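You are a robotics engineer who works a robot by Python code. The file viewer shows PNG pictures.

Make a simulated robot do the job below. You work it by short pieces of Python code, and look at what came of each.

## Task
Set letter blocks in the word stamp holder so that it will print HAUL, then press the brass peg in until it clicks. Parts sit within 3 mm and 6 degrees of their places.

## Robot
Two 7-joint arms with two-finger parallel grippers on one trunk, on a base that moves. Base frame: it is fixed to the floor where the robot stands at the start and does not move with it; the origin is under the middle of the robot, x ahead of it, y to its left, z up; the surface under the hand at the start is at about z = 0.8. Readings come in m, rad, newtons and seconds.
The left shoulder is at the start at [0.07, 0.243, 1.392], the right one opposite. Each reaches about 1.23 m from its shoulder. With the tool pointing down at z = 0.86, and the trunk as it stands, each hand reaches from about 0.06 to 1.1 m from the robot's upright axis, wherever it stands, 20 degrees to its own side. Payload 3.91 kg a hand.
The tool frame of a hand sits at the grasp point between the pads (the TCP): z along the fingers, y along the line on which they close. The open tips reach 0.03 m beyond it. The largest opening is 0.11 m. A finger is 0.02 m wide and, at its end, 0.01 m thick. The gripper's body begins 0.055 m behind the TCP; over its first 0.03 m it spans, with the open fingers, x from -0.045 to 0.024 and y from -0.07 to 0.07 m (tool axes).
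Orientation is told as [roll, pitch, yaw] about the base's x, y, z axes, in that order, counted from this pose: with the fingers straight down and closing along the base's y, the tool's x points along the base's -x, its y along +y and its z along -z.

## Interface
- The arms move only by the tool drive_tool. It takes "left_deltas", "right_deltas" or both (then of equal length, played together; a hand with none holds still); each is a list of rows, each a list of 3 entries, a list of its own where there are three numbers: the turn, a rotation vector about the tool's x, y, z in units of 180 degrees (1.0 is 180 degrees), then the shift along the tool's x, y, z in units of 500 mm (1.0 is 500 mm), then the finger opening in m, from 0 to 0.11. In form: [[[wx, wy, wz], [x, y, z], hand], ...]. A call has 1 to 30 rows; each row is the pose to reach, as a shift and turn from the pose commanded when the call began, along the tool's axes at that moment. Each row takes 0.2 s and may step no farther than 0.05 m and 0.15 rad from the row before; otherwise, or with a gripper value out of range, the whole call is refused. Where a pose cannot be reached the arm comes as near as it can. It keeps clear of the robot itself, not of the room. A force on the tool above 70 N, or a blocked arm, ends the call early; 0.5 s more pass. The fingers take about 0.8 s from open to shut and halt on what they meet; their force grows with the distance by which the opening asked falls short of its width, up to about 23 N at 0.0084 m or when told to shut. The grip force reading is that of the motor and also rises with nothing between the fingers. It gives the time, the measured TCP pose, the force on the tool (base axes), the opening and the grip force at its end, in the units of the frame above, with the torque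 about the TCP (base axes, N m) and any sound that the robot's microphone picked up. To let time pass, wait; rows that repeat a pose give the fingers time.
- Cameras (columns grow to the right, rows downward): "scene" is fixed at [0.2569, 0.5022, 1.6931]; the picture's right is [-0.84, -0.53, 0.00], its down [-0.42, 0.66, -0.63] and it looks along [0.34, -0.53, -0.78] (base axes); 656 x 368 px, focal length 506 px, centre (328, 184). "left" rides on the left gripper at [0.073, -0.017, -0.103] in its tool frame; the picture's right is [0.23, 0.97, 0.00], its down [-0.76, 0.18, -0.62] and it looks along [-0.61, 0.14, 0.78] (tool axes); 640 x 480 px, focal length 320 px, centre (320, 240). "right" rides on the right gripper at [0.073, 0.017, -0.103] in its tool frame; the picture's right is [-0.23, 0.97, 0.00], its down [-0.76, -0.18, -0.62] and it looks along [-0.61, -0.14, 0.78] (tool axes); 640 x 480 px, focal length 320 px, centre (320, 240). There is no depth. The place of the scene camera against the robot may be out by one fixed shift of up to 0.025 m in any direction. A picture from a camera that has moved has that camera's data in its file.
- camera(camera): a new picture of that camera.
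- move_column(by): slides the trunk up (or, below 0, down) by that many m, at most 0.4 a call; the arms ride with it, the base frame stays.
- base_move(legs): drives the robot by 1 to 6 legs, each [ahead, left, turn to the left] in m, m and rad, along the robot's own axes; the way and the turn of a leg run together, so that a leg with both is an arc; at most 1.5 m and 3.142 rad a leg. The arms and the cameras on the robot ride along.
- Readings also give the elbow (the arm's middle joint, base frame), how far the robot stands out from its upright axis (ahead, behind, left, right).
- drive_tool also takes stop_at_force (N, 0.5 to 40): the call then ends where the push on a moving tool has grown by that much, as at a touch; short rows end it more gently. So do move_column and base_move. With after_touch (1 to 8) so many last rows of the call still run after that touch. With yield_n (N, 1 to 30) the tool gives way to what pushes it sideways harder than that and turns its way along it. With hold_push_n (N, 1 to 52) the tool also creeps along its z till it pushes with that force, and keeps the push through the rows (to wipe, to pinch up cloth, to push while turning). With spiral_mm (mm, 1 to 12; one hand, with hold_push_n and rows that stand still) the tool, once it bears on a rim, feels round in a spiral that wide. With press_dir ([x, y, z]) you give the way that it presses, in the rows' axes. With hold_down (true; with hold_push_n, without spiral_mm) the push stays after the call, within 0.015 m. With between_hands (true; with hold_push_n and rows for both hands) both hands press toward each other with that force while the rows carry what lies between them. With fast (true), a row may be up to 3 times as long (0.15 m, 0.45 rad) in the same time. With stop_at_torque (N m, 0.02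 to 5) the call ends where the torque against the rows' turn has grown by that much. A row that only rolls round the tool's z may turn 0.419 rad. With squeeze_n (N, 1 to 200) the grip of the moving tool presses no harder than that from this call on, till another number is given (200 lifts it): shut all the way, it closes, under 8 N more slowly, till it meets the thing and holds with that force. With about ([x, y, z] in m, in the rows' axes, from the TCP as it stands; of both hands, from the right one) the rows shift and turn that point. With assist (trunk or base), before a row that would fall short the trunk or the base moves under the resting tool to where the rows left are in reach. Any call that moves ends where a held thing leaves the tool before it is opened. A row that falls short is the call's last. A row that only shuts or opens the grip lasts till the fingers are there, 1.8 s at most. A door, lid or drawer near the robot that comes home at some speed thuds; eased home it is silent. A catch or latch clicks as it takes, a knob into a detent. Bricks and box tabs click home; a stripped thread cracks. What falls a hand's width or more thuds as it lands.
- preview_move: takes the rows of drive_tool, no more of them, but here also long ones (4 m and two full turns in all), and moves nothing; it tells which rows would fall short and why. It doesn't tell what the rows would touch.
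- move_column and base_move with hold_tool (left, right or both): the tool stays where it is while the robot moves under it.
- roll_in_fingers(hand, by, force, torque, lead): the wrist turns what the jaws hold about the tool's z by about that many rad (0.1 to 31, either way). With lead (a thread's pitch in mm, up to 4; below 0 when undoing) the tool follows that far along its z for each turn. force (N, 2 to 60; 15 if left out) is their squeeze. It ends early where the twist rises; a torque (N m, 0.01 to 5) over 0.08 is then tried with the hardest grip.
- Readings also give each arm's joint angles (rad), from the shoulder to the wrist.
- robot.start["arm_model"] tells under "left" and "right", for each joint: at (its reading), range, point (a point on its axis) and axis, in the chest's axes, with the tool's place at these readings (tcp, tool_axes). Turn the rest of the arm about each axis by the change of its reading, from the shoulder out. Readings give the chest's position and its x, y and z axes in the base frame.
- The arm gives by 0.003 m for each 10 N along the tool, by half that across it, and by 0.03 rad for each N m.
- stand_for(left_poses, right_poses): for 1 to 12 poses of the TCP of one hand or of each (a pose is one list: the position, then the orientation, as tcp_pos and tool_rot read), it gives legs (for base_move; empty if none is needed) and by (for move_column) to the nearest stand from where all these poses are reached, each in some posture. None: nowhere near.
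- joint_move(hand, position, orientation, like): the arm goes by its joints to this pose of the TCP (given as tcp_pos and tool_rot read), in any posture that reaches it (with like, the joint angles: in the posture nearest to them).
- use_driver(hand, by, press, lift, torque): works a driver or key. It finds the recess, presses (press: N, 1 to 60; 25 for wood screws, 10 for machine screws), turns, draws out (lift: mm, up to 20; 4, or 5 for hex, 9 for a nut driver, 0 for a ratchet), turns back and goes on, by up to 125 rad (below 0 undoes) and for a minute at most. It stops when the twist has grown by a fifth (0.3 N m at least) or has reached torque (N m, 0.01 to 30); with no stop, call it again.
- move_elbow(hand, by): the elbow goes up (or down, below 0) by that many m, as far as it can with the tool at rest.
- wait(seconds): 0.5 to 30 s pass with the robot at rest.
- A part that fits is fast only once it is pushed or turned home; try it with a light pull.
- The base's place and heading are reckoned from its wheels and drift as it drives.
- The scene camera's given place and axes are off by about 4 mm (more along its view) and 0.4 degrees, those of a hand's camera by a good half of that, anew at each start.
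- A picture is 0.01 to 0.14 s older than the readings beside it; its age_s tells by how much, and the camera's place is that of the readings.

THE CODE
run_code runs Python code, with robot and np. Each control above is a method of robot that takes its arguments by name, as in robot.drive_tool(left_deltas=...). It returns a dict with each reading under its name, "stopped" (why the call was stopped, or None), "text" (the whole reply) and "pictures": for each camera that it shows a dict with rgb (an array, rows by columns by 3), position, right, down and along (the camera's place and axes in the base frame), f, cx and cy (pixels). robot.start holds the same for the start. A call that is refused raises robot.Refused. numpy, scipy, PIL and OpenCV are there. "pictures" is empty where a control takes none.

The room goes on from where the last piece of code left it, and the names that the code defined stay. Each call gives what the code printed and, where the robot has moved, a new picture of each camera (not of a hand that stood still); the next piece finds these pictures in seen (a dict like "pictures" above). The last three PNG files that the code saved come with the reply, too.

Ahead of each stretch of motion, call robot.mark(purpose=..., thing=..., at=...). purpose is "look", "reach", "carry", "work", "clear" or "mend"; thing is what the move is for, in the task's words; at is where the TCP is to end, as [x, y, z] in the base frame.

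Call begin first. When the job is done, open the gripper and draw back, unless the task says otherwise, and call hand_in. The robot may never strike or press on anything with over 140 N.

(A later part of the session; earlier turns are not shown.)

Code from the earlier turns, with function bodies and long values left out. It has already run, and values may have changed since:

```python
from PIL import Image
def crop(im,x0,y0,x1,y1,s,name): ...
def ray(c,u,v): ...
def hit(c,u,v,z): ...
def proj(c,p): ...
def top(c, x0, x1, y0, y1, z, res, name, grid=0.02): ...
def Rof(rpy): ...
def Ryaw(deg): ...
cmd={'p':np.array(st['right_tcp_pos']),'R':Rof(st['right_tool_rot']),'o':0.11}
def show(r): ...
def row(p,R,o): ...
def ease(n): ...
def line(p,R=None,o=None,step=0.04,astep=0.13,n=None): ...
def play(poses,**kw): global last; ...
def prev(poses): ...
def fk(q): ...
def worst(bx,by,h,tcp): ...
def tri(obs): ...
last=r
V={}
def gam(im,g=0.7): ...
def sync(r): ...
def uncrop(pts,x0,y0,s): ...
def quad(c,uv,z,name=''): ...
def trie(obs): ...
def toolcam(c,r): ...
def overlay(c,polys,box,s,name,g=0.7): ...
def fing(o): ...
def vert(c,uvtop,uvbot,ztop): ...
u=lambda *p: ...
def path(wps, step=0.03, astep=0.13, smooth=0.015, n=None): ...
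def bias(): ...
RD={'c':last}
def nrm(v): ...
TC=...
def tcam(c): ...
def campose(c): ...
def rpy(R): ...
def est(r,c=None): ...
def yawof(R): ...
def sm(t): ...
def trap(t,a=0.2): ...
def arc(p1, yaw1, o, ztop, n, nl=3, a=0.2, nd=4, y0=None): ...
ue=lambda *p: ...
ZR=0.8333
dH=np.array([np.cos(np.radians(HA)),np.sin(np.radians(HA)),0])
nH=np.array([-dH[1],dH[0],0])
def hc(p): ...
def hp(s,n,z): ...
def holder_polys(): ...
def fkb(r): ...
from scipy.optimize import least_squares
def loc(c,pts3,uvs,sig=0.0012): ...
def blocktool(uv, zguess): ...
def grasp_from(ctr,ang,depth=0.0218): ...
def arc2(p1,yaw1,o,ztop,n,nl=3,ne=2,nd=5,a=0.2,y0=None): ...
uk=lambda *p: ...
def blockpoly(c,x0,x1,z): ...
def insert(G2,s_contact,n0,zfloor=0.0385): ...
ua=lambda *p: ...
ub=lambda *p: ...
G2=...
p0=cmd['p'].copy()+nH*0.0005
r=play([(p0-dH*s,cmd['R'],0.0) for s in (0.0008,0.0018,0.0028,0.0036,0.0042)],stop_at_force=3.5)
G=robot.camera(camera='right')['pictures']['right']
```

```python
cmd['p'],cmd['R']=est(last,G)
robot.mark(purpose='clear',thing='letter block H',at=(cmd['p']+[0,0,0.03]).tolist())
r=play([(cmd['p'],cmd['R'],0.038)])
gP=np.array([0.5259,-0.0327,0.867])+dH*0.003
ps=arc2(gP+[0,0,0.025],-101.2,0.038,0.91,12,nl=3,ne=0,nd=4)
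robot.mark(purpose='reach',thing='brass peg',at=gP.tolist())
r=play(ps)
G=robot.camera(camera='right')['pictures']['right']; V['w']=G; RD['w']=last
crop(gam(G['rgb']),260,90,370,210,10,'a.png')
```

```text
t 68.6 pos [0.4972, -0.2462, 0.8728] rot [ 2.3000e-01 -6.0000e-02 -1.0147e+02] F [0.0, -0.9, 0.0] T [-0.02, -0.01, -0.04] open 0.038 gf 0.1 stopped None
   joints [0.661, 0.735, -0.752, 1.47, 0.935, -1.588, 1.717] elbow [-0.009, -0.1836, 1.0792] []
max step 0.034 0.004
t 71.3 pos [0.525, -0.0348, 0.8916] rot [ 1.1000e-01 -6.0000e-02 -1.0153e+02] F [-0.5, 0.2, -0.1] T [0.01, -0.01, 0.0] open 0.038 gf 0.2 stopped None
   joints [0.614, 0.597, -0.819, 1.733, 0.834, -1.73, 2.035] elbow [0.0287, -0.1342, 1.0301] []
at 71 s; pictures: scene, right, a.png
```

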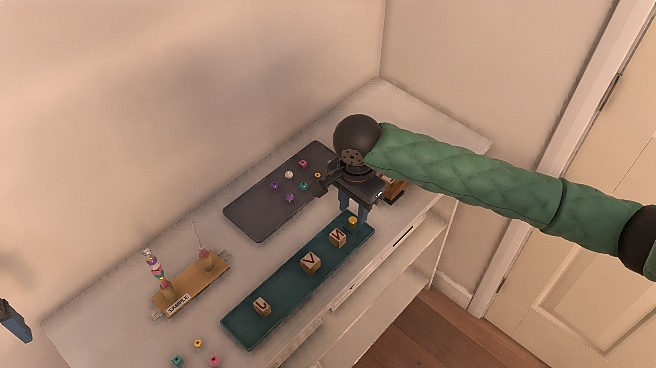

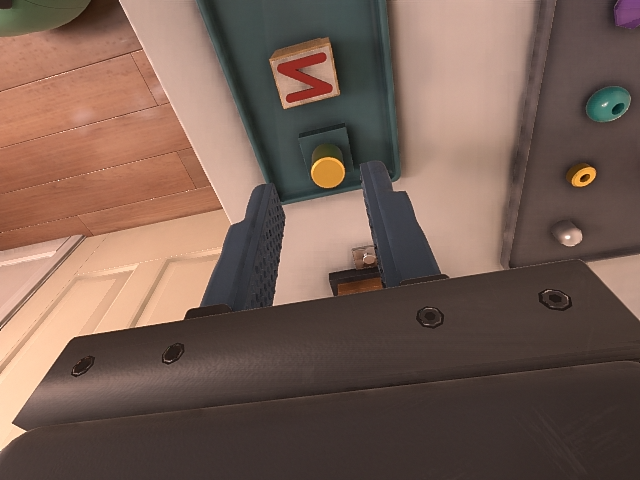

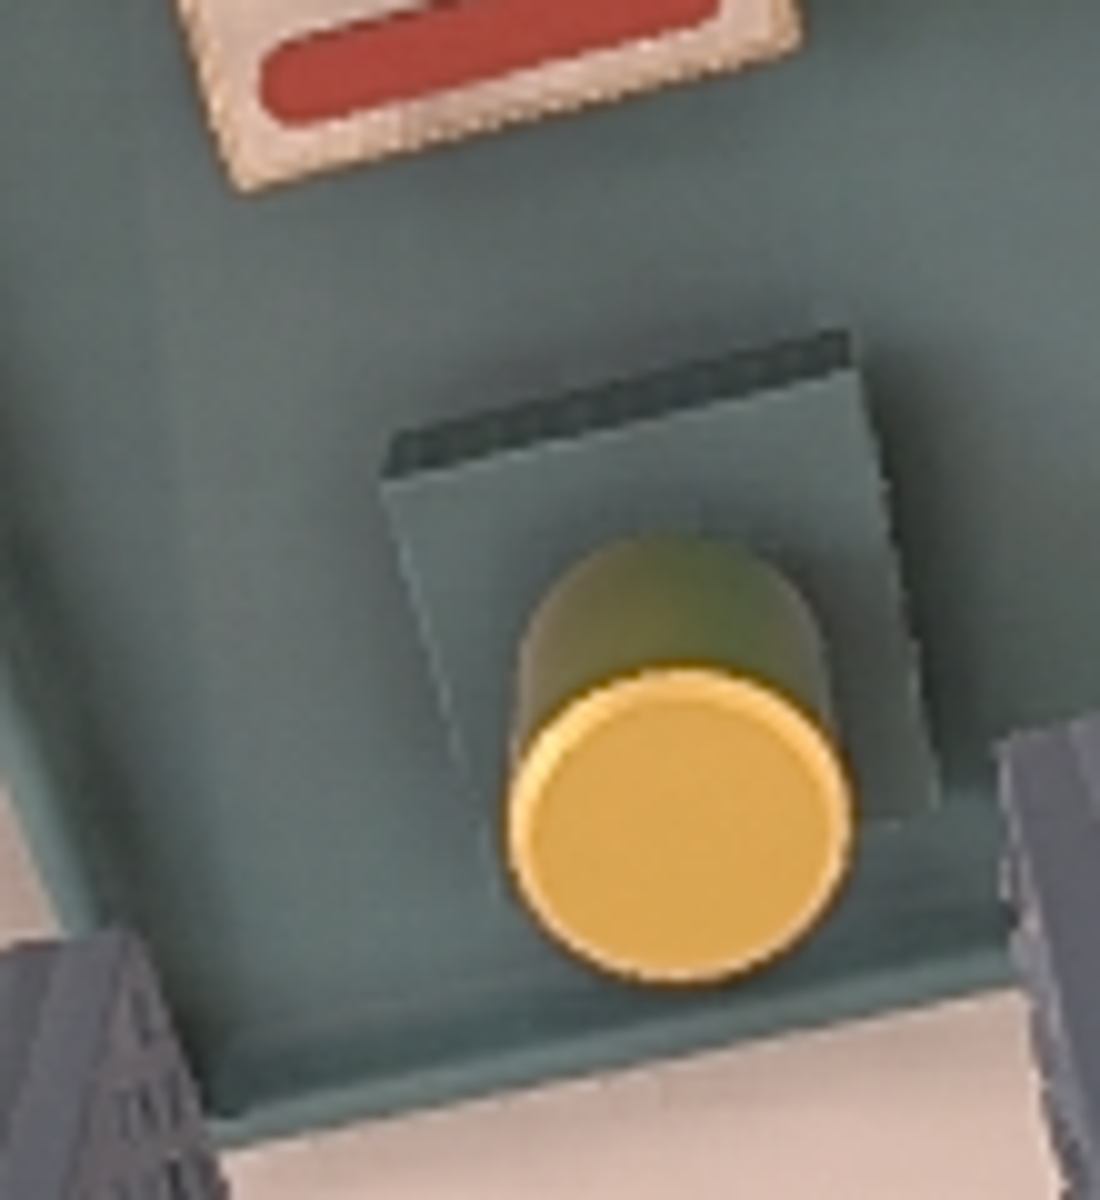

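```python
uw=lambda *p: uncrop(p,260,90,10)
pt,e=trie([(V['a'],*uncrop([(186,782)],110,65,6)[0]),(G,*uw((680,828))[0])]); print('top',pt,e)
for a,b in zip(uncrop([(272,562),(410,745)],110,65,6),uw((381,485),(854,366))): print('socket top',trie([(V['a'],*a),(G,*b)]))
print('socket h',vert(G,*uw((854,366),(849,328)),0.82))
def circ(c,uvs,z):
    Q=np.array([hit(c,a,b,z) for a,b in uvs])[:,:2]
    s=least_squares(lambda x:np.linalg.norm(Q-x[:2],axis=1)-x[2],[*Q.mean(0),0.008],x_scale=1e-3); return s.x.round(4),(s.fun*1000).round(2)
rim=uw((508,830),(852,825),(680,667),(680,983),(560,712),(800,712))
for z in (0.843,0.845,0.848): print(z,circ(G,rim,z))
base=uw((519,660),(560,577),(672,530),(780,575),(826,665))
for z in (0.816,0.818,0.82,0.822): print('base',z,circ(G,base,z))
print('hole',hc(hit(loc(V['p'],[hp(-.0117,-.0278,0),hp(-.0117,-.0153,0),hp(0,-.014,0),hp(0,.014,0),hp(.1303,-.0278,0),hp(.1303,-.0153,0)],uncrop([(9,96),(154,54),(222,221),(557,127),(466,1359),(554,1342)],210,0,5)),*uncrop([(743,1066)],255,110,9)[0],ZR-0.0105)))
```

```text
top [ 0.52647697 -0.04099451  0.83960135] [array([-1.1, -0.1]), array([ 0.7, -1.2])]
socket top (array([ 0.515478  , -0.02557714,  0.81486175]), [array([-1.7, -0.3]), array([ 1. , -1.8])])
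socket top (array([ 0.54260932, -0.02921591,  0.81948886]), [array([-1.1, -0.3]), array([ 0.9, -1.3])])
socket h (np.float64(0.0061), np.float64(0.2))
0.843 (array([ 0.5264, -0.04  ,  0.0089]), array([-0.06,  0.01,  0.03,  0.03,  0.05, -0.05]))
0.845 (array([ 0.5268, -0.039 ,  0.0088]), array([-0.06,  0.01,  0.03,  0.03,  0.05, -0.05]))
0.848 (array([ 0.5274, -0.0376,  0.0086]), array([-0.06,  0.01,  0.03,  0.03,  0.04, -0.05]))
base 0.816 (array([ 0.525 , -0.0436,  0.0091]), array([-0.03,  0.02,  0.07, -0.12,  0.06]))
base 0.818 (array([ 0.5253, -0.0428,  0.009 ]), array([-0.03,  0.02,  0.07, -0.12,  0.06]))
base 0.82 (array([ 0.5256, -0.0419,  0.0089]), array([-0.03,  0.02,  0.07, -0.12,  0.06]))
base 0.822 (array([ 0.5259, -0.0411,  0.0088]), array([-0.03,  0.02,  0.07, -0.12,  0.06]))
shift [ 0.9 -0.8  1.6] res [-0.4  0.4  0.2 -0.   0.2 -0.4 -0.7 -0.   0.3 -0.1  1.1  0.2] tcp in holder [61.1 -0.4 50.6] [ 4.0000e-02  2.8000e-01 -1.0121e+02]
hole [ 1.081e+02  1.000e-01 -1.050e+01]
at 71 s; pictures: none, as the robot has not moved
```

```python
crop(gam(G['rgb']),255,25,355,120,10,'a.png')
ra=uncrop([(107,762),(150,716),(220,727),(266,795),(215,847),(140,822)],110,65,6)
ba=uncrop([(200,662),(245,643),(295,662),(318,705)],110,65,6)
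for z in (0.838,0.84,0.842): print(z,circ(V['a'],ra,z))
for z in (0.818,0.82,0.822): print('base',z,[hit(V['a'],*q,z)[:2].round(4) for q in ba], [round(np.linalg.norm(hit(V['a'],*q,z)[:2]-circ(V['a'],ra,0.84)[0][:2]),4) for q in ba])
print(vert(V['m'],*uncrop([(582,678),(576,503)],270,200,8),0.84))
```

```text
0.838 (array([ 0.5273, -0.0416,  0.0097]), array([-0.19, -0.32,  0.56, -0.31, -0.09,  0.36]))
0.84 (array([ 0.5271, -0.0399,  0.0096]), array([-0.19, -0.32,  0.56, -0.31, -0.09,  0.36]))
0.842 (array([ 0.5269, -0.0381,  0.0095]), array([-0.19, -0.31,  0.55, -0.31, -0.09,  0.35]))
base 0.818 [array([ 0.5192, -0.042 ]), array([ 0.5211, -0.0349]), array([ 0.5266, -0.0319]), array([ 0.5323, -0.0348])] [np.float64(0.0081), np.float64(0.0078), np.float64(0.008), np.float64(0.0073)]
base 0.82 [array([ 0.5191, -0.0404]), array([ 0.5209, -0.0334]), array([ 0.5265, -0.0304]), array([ 0.5321, -0.0333])] [np.float64(0.008), np.float64(0.009), np.float64(0.0095), np.float64(0.0083)]
base 0.822 [array([ 0.519 , -0.0388]), array([ 0.5208, -0.0318]), array([ 0.5263, -0.0289]), array([ 0.5319, -0.0317])] [np.float64(0.0081), np.float64(0.0102), np.float64(0.011), np.float64(0.0095)]
(np.float64(0.0204), np.float64(0.8))
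at 71 s; pictures: a.png
```

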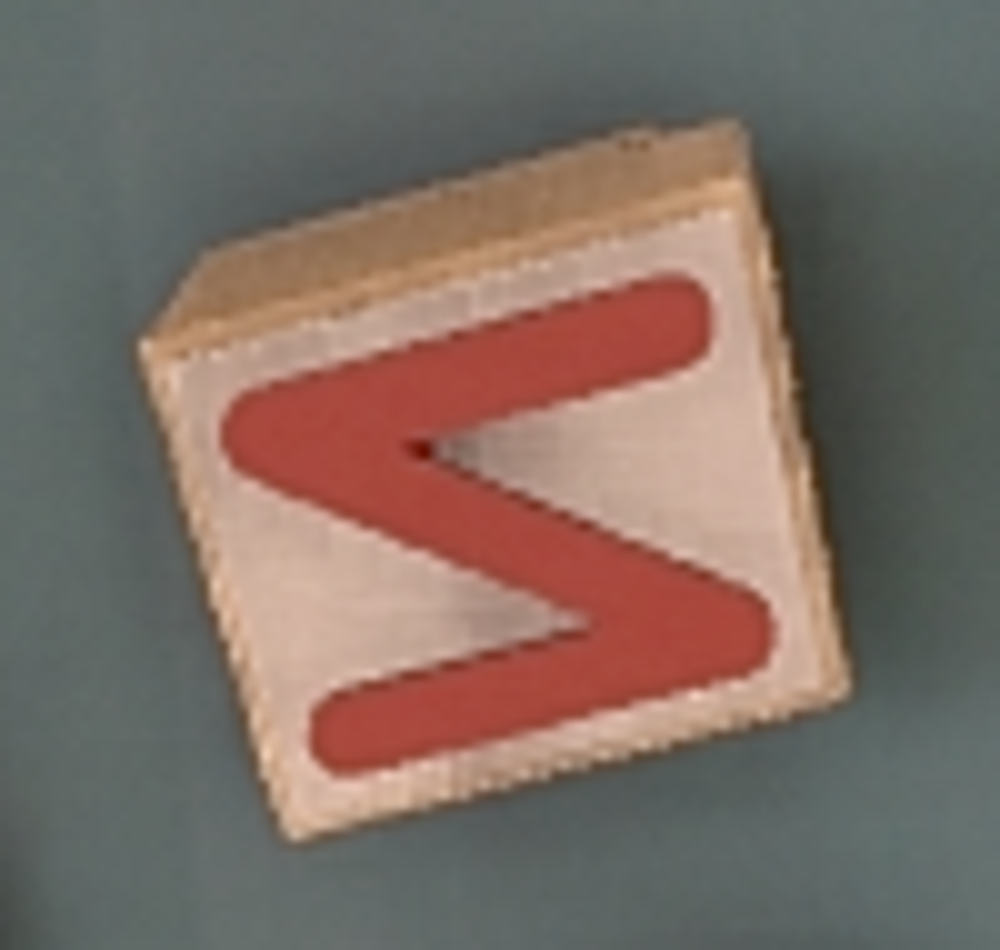

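```python
Nw=uncrop([(137,345),(751,168),(855,698),(289,845)],255,25,10)
QN=quad(G,Nw,0.8365,'N')
Na=uncrop([(497,480),(643,682),(503,746),(346,553)],110,65,6)
Nm=uncrop([(425,145),(830,148),(796,391),(418,385)],270,200,8)
quad(V['a'],Na,0.8365,'Na');quad(V['m'],Nm,0.8365,'Nm')
A2=loc(V['a'],QN,Na,0.002); M2=loc(V['m'],QN,Nm,0.002)
print('top',trie([(A2,*uncrop([(186,782)],110,65,6)[0]),(G,*uw((680,828))[0])]))
for a,b,m in zip(uncrop([(272,562),(410,745)],110,65,6),uw((381,485),(854,366)),uncrop([(417,440),(738,449)],270,200,8)): print('socket top',trie([(A2,*a),(G,*b),(M2,*m)]))
rm=uncrop([(476,748),(510,700),(582,678),(655,697),(693,738)],270,200,8)
for z in (0.838,0.84,0.842): print(z,circ(M2,rm,z)[0],circ(A2,ra,z)[0],circ(G,rim,z)[0])
print(est(last,G)[0],campose(G)[0])
```

```text
N ctr [0.5351 0.0041 0.8365] len [27.4 21.6 27.4 21.6] ang [ -10.7 -100.7  169.2   79.1]
Na ctr [0.5359 0.0065 0.8365] len [27.8 21.2 28.1 21.6] ang [ -12.  -101.5  168.9   77.7]
Nm ctr [0.5355 0.0076 0.8365] len [27.8 21.8 27.9 21.5] ang [ -10.8 -101.1  168.6   78.5]
shift [-0.8 -2.8 -0.5] res [-0.3  0.1  0.2 -0.7 -0.2 -0.1  0.2  0.7] tcp in holder [-265.     0.4  109.1] [ -0.43  -0.06 -23.16]
shift [-0.5 -4.  -0.7] res [ 0.1 -0.  -0.4 -0.1 -0.1 -0.1  0.4  0.3] tcp in holder [-206.3  -29.3   44.4] [ -0.22   0.12 -87.26]
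top (array([ 0.52612136, -0.04059135,  0.84180303]), [array([ 0.3, -0. ]), array([-0.2,  0.4])])
socket top (array([ 0.51534273, -0.02526816,  0.81763914]), [array([-0.3, -0.1]), array([ 0.3, -0.4]), array([-0.1,  0.1])])
socket top (array([ 0.5420509 , -0.02945974,  0.82040429]), [array([ 0.5, -0.8]), array([0.2, 0.2]), array([0.3, 1. ])])
0.838 [ 0.526 -0.044  0.009] [ 0.5265 -0.0439  0.0097] [ 0.5255 -0.0423  0.0092]
0.84 [ 0.5262 -0.0417  0.0088] [ 0.5263 -0.0422  0.0096] [ 0.5259 -0.0414  0.0091]
0.842 [ 0.5264 -0.0395  0.0087] [ 0.5261 -0.0404  0.0095] [ 0.5263 -0.0405  0.009 ]
[ 0.52404424 -0.03606256  0.89144592] [ 0.52308849 -0.03732511  0.89129183]
at 71 s; pictures: none, as the robot has not moved
```

```python
cmd['p'],cmd['R']=campose(G)
Rg=Ryaw(-101.2)
g=np.array([0.5262,-0.0408,0.8628])-Rg@np.array([0.002,0.0008,0]); print(g-cmd['p'])
p0=cmd['p']; d=g-p0
ps=[(p0+d*[a,a,b],Rg,0.038) for a,b in ((0.3,0.1),(0.75,0.32),(1,0.6),(1,0.87),(1,1))]
r=play(ps+[(g,Rg,0.0)])
G=robot.camera(camera='right')['pictures']['right']; V['x']=G; RD['x']=last
crop(gam(G['rgb']),260,110,380,230,9,'a.png')
```

```text
[ 0.00193828 -0.00528141 -0.02849183]
t 73.3 pos [0.5276, -0.0389, 0.8634] rot [-1.1000e-01 -6.0000e-02 -1.0101e+02] F [-0.3, 0.4, 0.2] T [0.01, 0.03, -0.01] open 0.0168 gf 23.3 stopped None
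   joints [0.607, 0.592, -0.841, 1.688, 0.822, -1.684, 2.011] elbow [0.0286, -0.1317, 1.0287] []
at 73 s; pictures: scene, right, a.png
```

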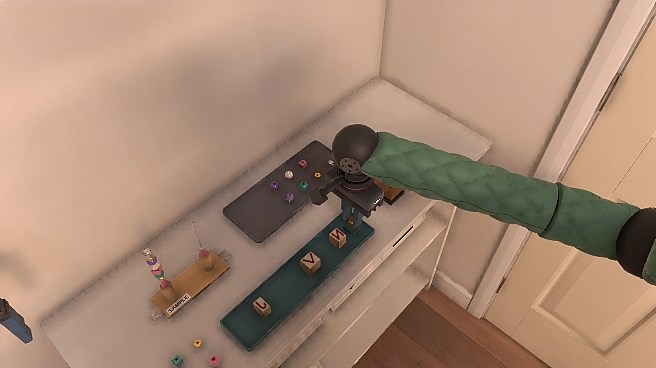

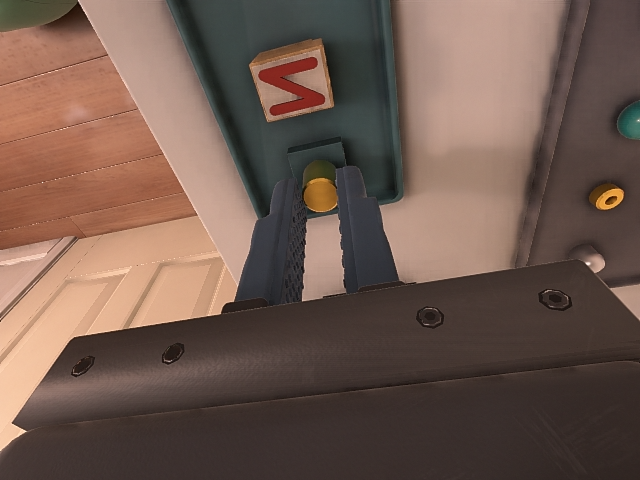

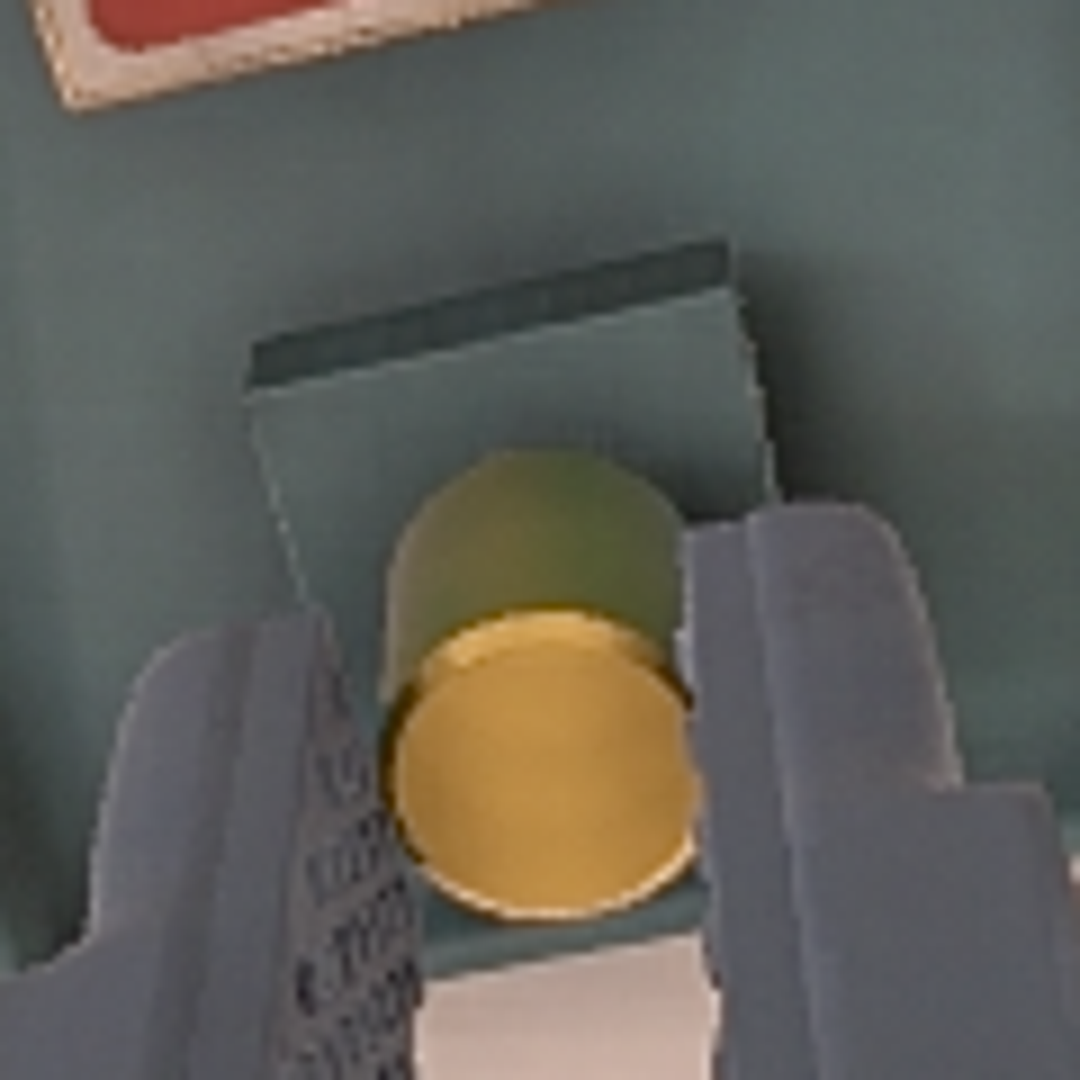

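```python
ux=lambda *p: uncrop(p,260,110,9)
rimx=ux((378,770),(420,660),(545,603),(660,650),(548,922),(430,878),(660,886))
basex=ux((386,600),(430,500),(545,446),(650,483))
for z in (0.021,0.023,0.025): print(z,circ(TC,rimx,z),circ(TC,basex,z+0.019)[0])
cmd['p'],cmd['R']=est(last,G)
ps=arc2(hp(0.1105+0.002-0.001,-0.001,0.056),-101.2,0.0,0.925,17,nl=4,nd=4)
print([hc(q[0]) for q in ps[:5]],[hc(q[0]) for q in ps[-6:]])
robot.mark(purpose='carry',thing='brass peg',at=hp(0.11,-0.001,0.04).tolist())
r=play(ps)
G=robot.camera(camera='right')['pictures']['right']; V['y']=G; RD['y']=last
print(hc(last['right_tcp_pos']),hc(campose(G)[0]),rpy(campose(G)[1]))
crop(gam(G['rgb']),200,0,390,150,7,'a.png')
crop(gam(G['rgb']),260,110,380,230,9,'b.png')
overlay(G,holder_polys(),(200,0,400,250),5,'c.png')
```

```text
0.021 (array([0.0015, 0.0008, 0.0088]), array([-0.23,  0.02,  0.39, -0.32,  0.17, -0.01, -0.02])) [0.0011 0.0006 0.0088]
0.023 (array([0.0004, 0.0006, 0.0089]), array([-0.24,  0.02,  0.39, -0.32,  0.18, -0.01, -0.02])) [0.0001 0.0004 0.009 ]
0.025 (array([-0.0008,  0.0003,  0.0091]), array([-0.24,  0.02,  0.4 , -0.33,  0.18, -0.01, -0.02])) [-0.001   0.0002  0.0091]
max step 0.031 0.003
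[array([-126.2,  -12.7,   34.8]), array([-126.2,  -12.7,   46.2]), array([-126.2,  -12.7,   61. ]), array([-126.2,  -12.7,   75.8]), array([-121.6,  -12.5,   87.2])] [array([69.4, -3.1, 91.7]), array([92.8, -1.9, 91.7]), array([106.8,  -1.2,  86.1]), array([111.5,  -1. ,  73.9]), array([111.5,  -1. ,  61.6]), array([111.5,  -1. ,  56. ])]
t 77.1 pos [0.4923, -0.2751, 0.8881] rot [  -0.34    0.34 -101.01] F [1.0, 0.7, -1.0] T [0.03, -0.01, 0.01] open 0.0168 gf 23.2 stopped None
   joints [0.686, 0.752, -0.74, 1.438, 0.96, -1.604, 1.665] elbow [-0.0095, -0.1904, 1.0916] []
[110.8  -0.9  54.8] [113.   -0.6  55.1] [  -0.34    0.2  -100.96]
at 77 s; pictures: scene, right, a.png, b.png, c.png
```

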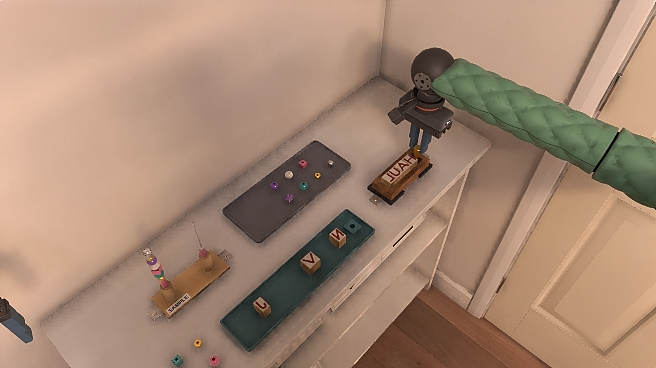

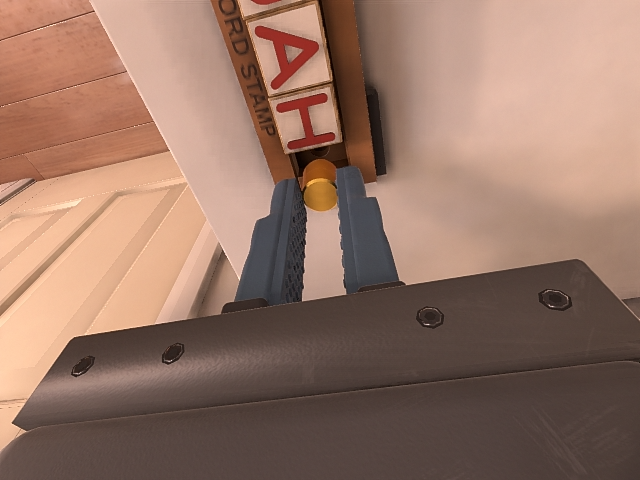

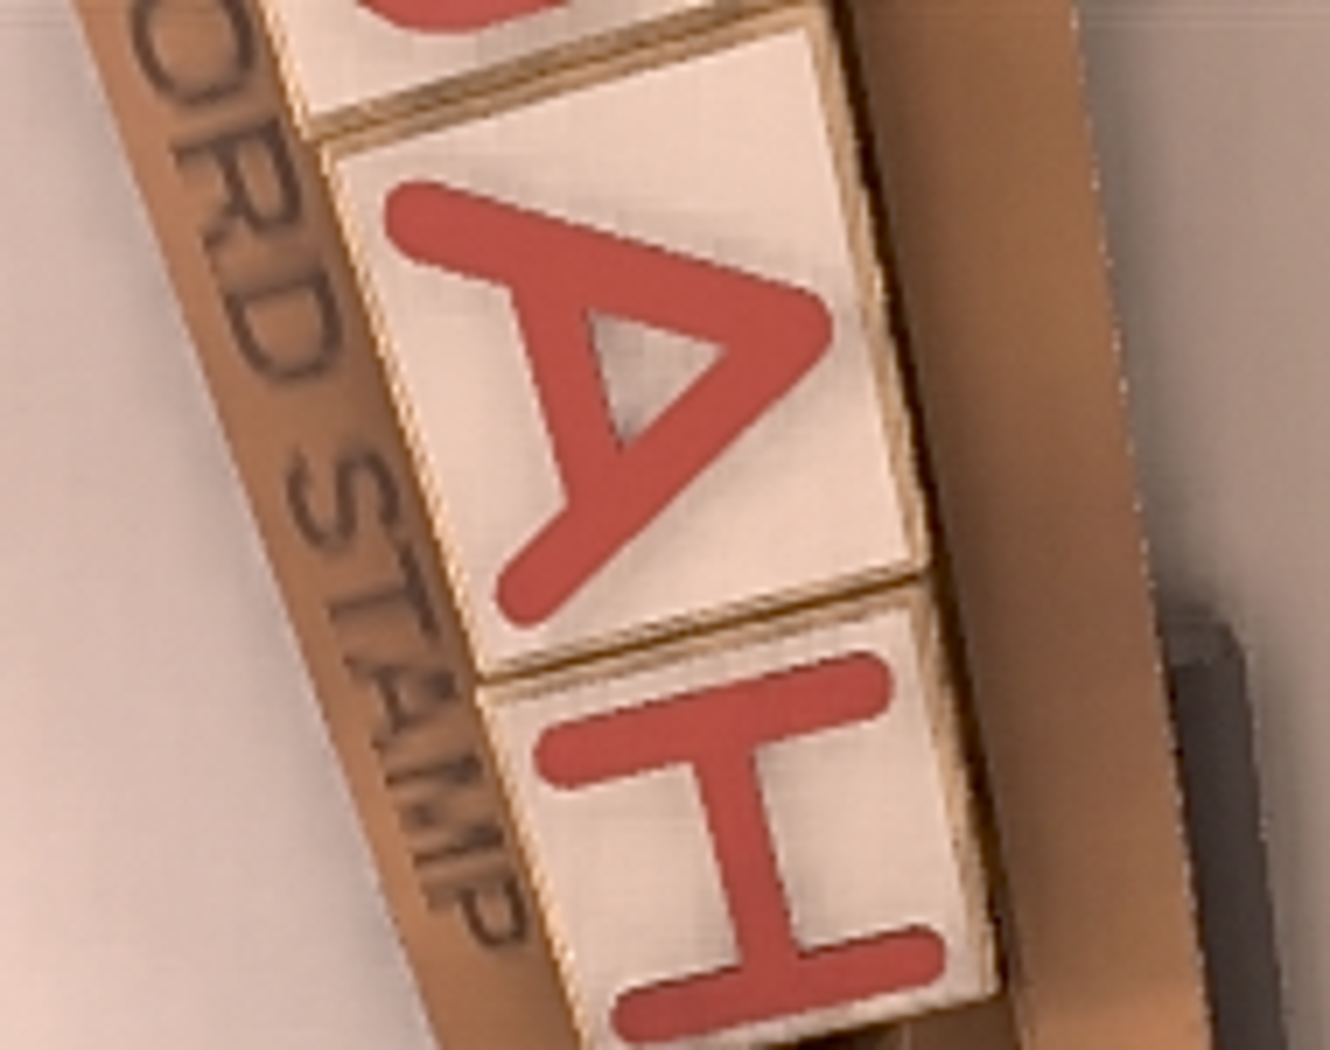

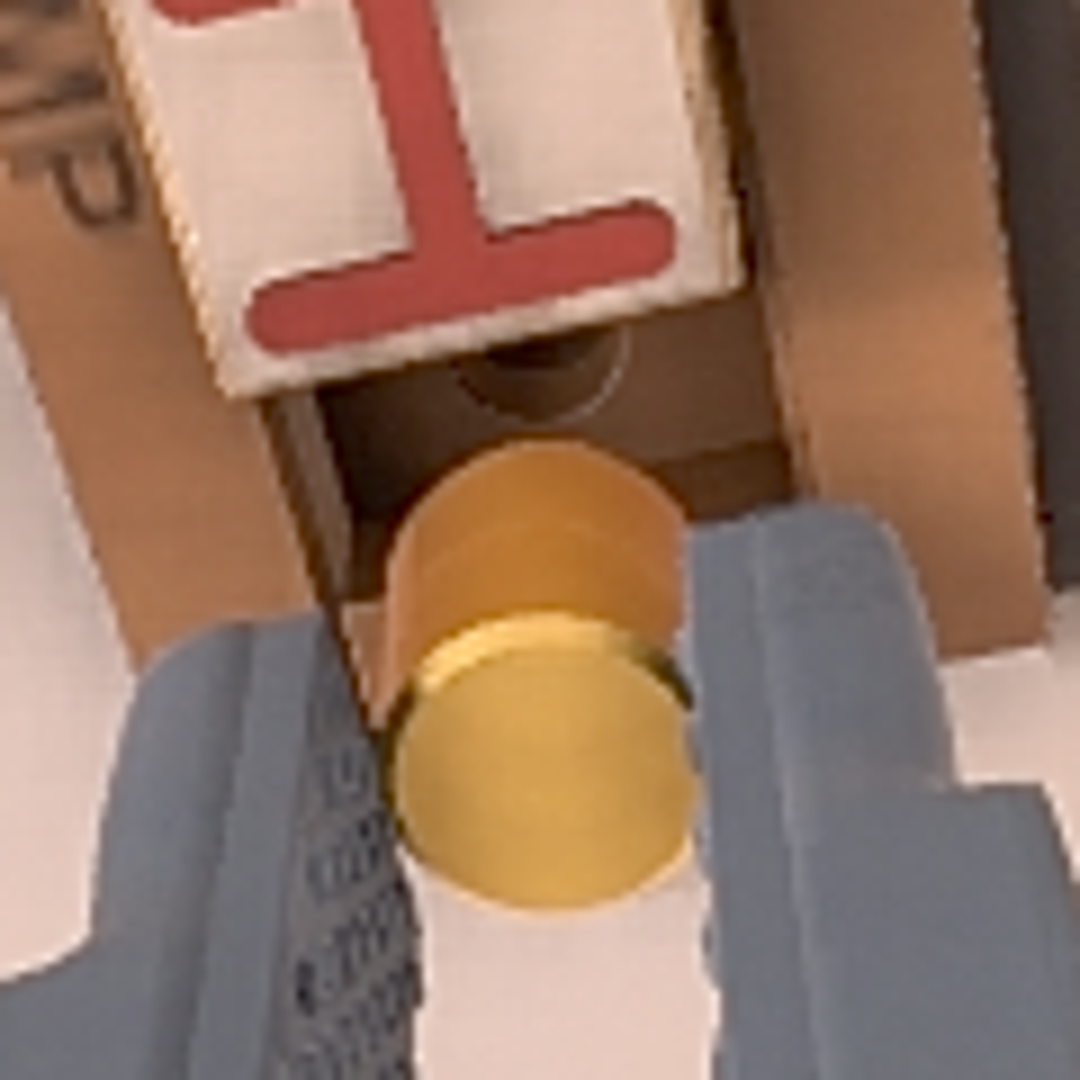

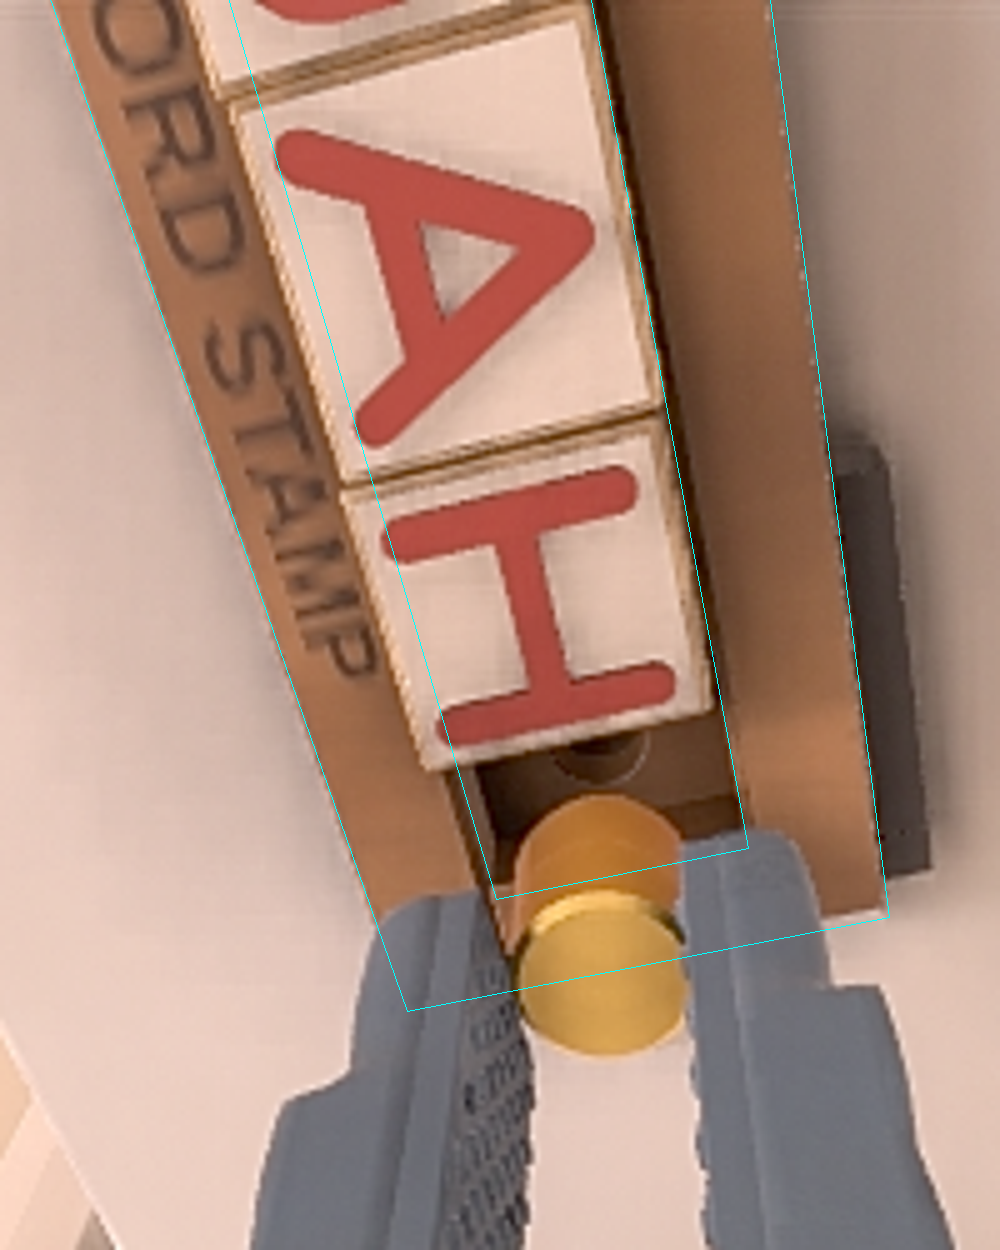

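```python
ua=lambda *p: uncrop(p,200,0,7)
G2=loc(G,[hp(.043,-.0137,0.0162),hp(.0709,-.0133,0.0162),hp(.0709,.0145,0.0162),hp(.1303,.0278,0),hp(.1187,-.0143,0)],ua((305,141),(474,682),(932,572))+ux((1050,645),(345,606)))
hx,res=circ(G2,ux((458,372),(480,403),(540,422),(600,398),(628,350)),ZR-0.0105); print('hole',hc([*hx[:2],ZR]),hx[2],res)
print('depth',vert(G2,*ux((347,606),(352,525)),ZR))
print('H end',[hc(hit(G2,*q,ZR+0.0162)) for q in ux((225,401),(747,288))])
rimx=ux((378,765),(420,658),(545,605),(660,646),(548,915),(430,870),(660,880))
basex=ux((386,592),(430,495),(545,438),(650,477))
p,R=campose(G2)
for z in (0.021,0.022,0.023):
    a=circ(TC,rimx,z)[0];b=circ(TC,basex,z+0.019)[0]; print(z,a,b,hc(p+R@np.array([b[0],b[1],z+0.028])))
```

```text
shift [0.6 0.  2.4] res [ 0.1 -0.2  0.9 -0.4 -0.5 -0.4 -0.3  0.2 -0.2  1.2] tcp in holder [112.8  -0.   57.5] [  -0.34    0.2  -100.96]
hole [108.    0.4   0. ] 0.0056 [-0.06  0.09 -0.01 -0.05  0.04]
depth (np.float64(0.0111), np.float64(0.6))
H end [array([ 97.2, -13.9,  16.2]), array([97.2, 14.1, 16.2])]
0.021 [0.0018 0.0009 0.0087] [0.0015 0.0007 0.0088] [111.1   0.4   8.5]
0.022 [0.0012 0.0008 0.0087] [0.001  0.0006 0.0088] [111.6   0.2   7.5]
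0.023 [0.0006 0.0006 0.0088] [0.0005 0.0005 0.0089] [1.121e+02 1.000e-01 6.500e+00]
at 77 s; pictures: none, as the robot has not moved
```

```python
cmd['p'],cmd['R']=campose(G2)
RP=Ryaw(-101.1)
ps=[(hp(s,0.0001,z),RP,0.0) for s,z in ((0.1115,0.0565),(0.1098,0.0545),(0.1092,0.0515),(0.1092,0.0475),(0.1092,0.044),(0.1092,0.0415),(0.1092,0.0395),(0.1092,0.0375),(0.1092,0.0355),(0.1092,0.0335),(0.1092,0.0315))]
r=play(ps,stop_at_force=4.0)
G=robot.camera(camera='right')['pictures']['right']; V['z']=G; RD['z']=last
print(hc(last['right_tcp_pos']),hc(campose(G)[0]),rpy(campose(G)[1]))
crop(gam(G['rgb']),190,0,390,150,7,'a.png')
crop(gam(G['rgb']),260,110,390,230,9,'b.png')
```

```text
t 78.7 pos [0.4927, -0.2732, 0.8809] rot [   0.29    0.17 -101.53] F [0.2, 0.0, -0.9] T [-0.02, 0.01, -0.01] open 0.0168 gf 23.3 stopped stopped in row 5 (right hand): the force on the tool changed by as much as was asked; the commanded pose now lies on the row's line, as far along as the tool got
   joints [0.674, 0.749, -0.737, 1.438, 0.951, -1.587, 1.674] elbow [-0.0136, -0.1889, 1.0875] []
[108.9  -0.9  47.6] [109.9  -1.7  48.1] [   0.23    0.31 -101.44]
at 79 s; pictures: scene, right, a.png, b.png
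```

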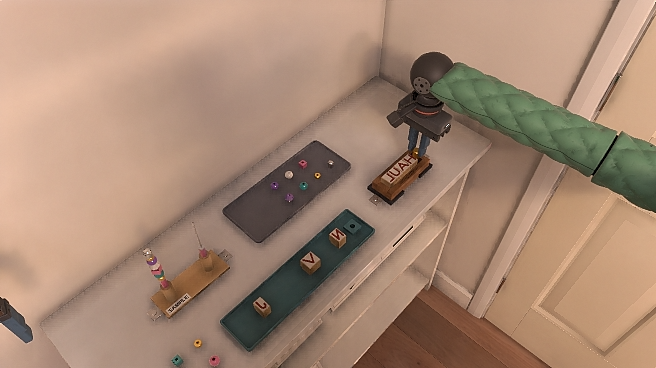

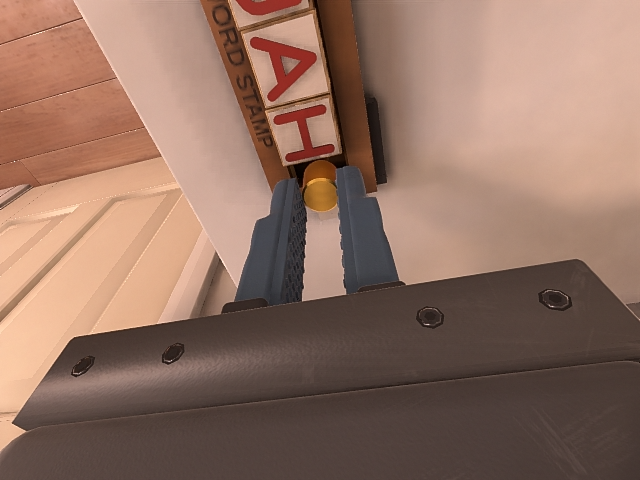

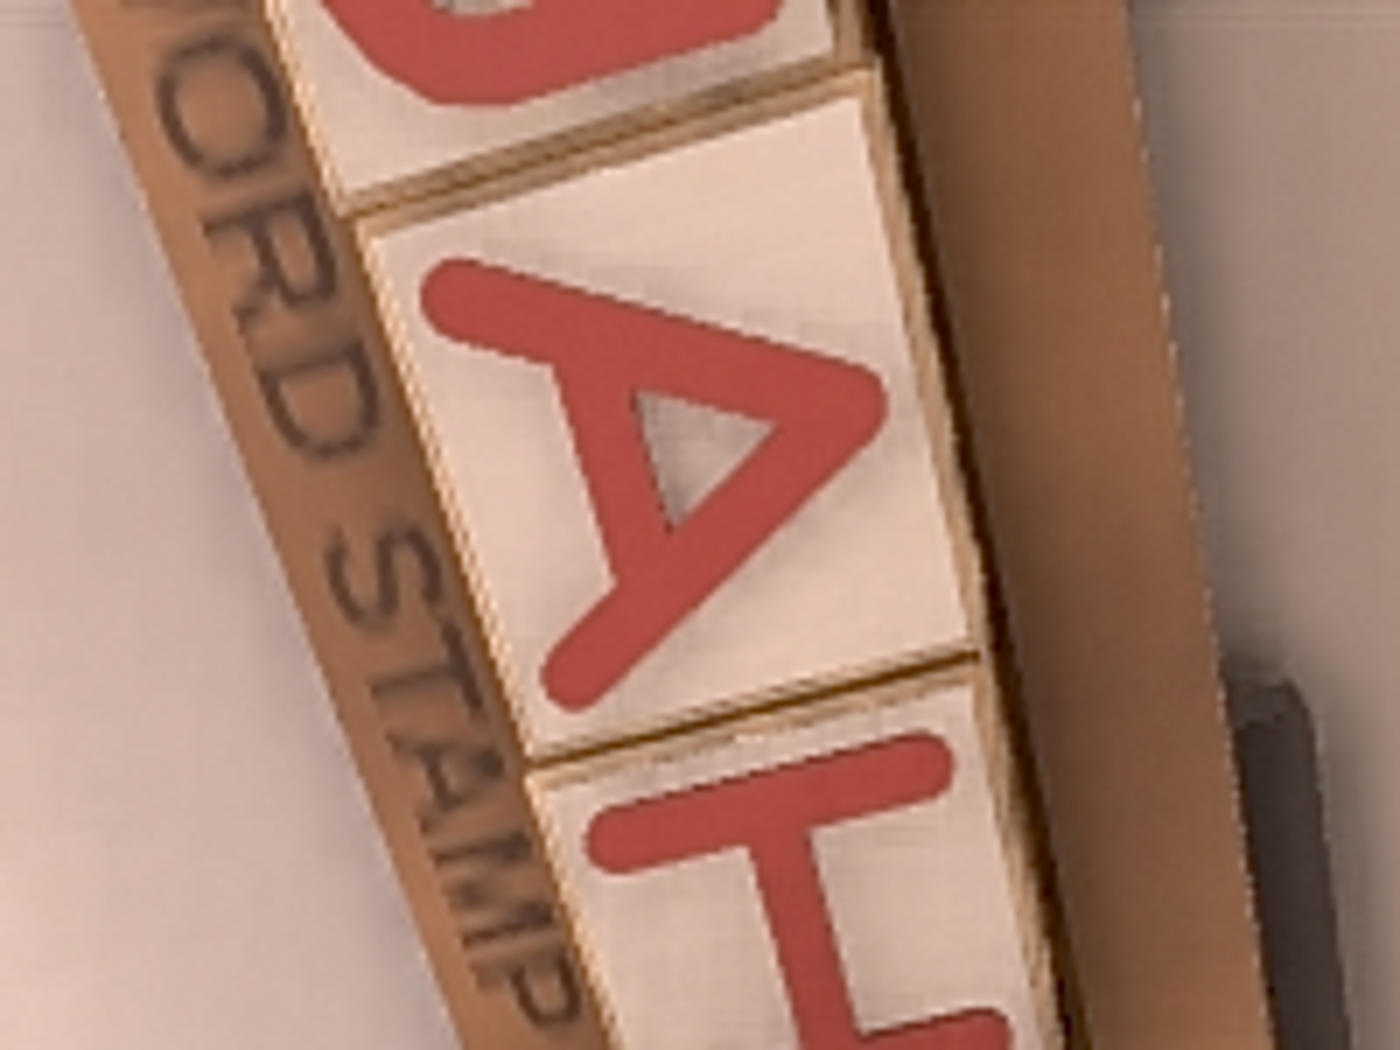

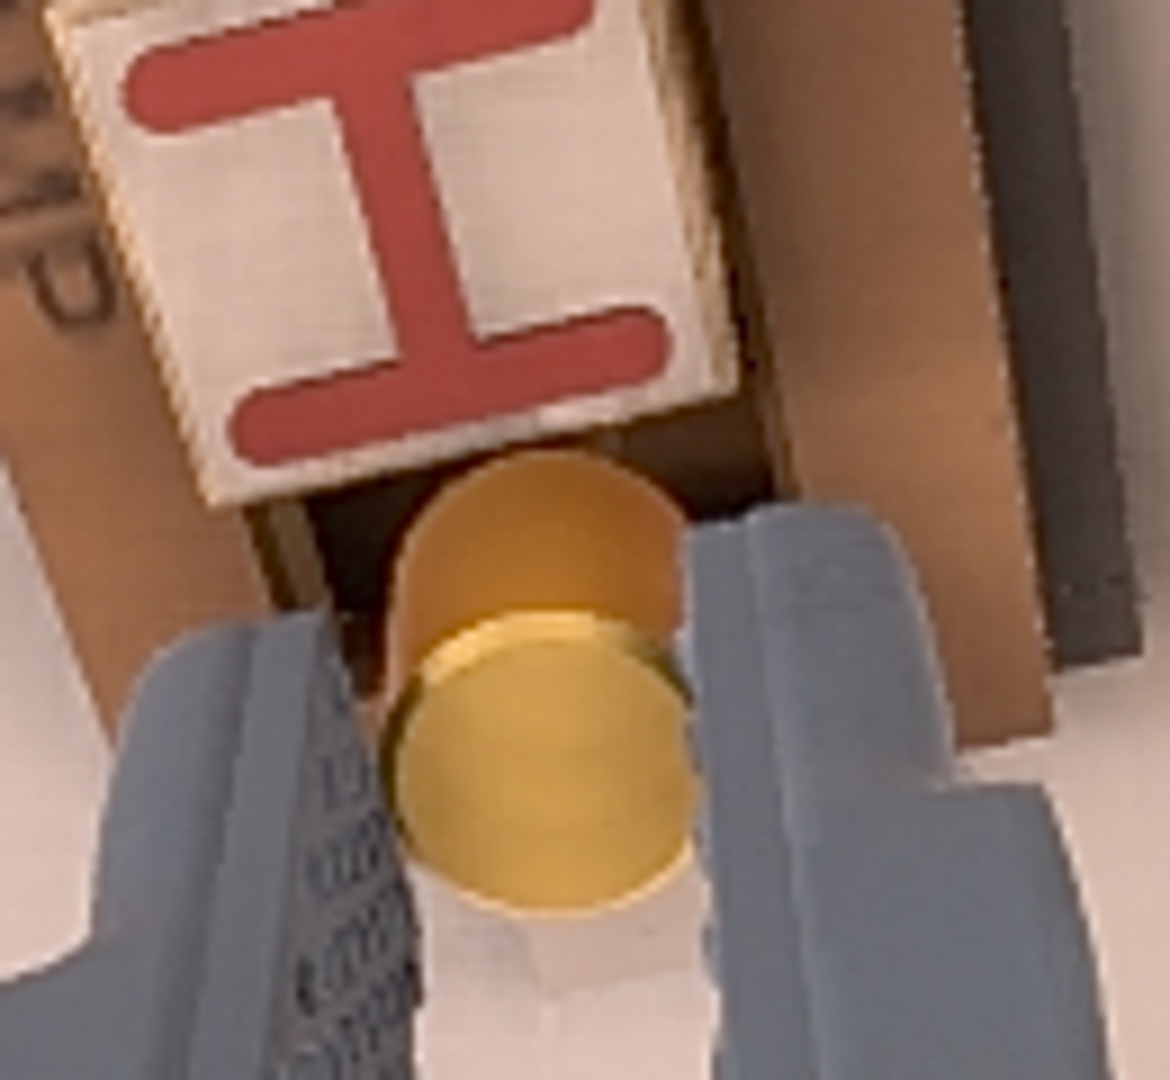

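```python
ua=lambda *p: uncrop(p,190,0,7)
G2=loc(G,[hp(.043,-.0137,0.0162),hp(.0709,-.0133,0.0162),hp(.0709,.0145,0.0162),hp(.1303,.0278,0),hp(.0972,-.0139,.0162),hp(.0972,.0141,.0162)],ua((337,217),(522,766),(990,650))+ux((1057,733),(208,507),(743,391)))
rimx=ux((379,768),(420,660),(545,607),(660,648),(548,917),(430,872),(660,882))
basex=ux((388,610),(430,510),(545,450),(650,490))
p,R=campose(G2)
for z in (0.021,0.022,0.023):
    a=circ(TC,rimx,z)[0];b=circ(TC,basex,z+0.019)[0]; print(z,a,b,hc(p+R@np.array([a[0],a[1],z])),hc(p+R@np.array([b[0],b[1],z+0.019])))
Sx=robot.camera(camera='scene')['pictures']['scene']
crop(gam(Sx['rgb']),385,125,445,185,16,'a.png')
ims=[gam(V[k]['rgb'])[145:220,295:345] for k in 'xyz']
Image.fromarray(np.hstack(ims)).resize((150*9,75*9),Image.BICUBIC).save('b.png')
```

```text
shift [ 2.  -1.1  1.8] res [ 0.2 -0.1  0.6 -0.4 -0.2 -0.5 -0.5  0.7 -0.1  0.6  0.   0.1] tcp in holder [110.5   0.5  49.9] [   0.23    0.31 -101.44]
0.021 [0.0017 0.0009 0.0087] [0.0008 0.0006 0.0087] [108.7   1.5  28.9] [109.5   1.3   9.9]
0.022 [0.0011 0.0007 0.0087] [0.0003 0.0005 0.0088] [109.3   1.3  27.9] [110.    1.2   8.9]
0.023 [0.0005 0.0006 0.0088] [-0.0002  0.0004  0.0089] [109.9   1.2  26.9] [110.5   1.1   7.9]
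at 79 s; pictures: a.png, b.png
```

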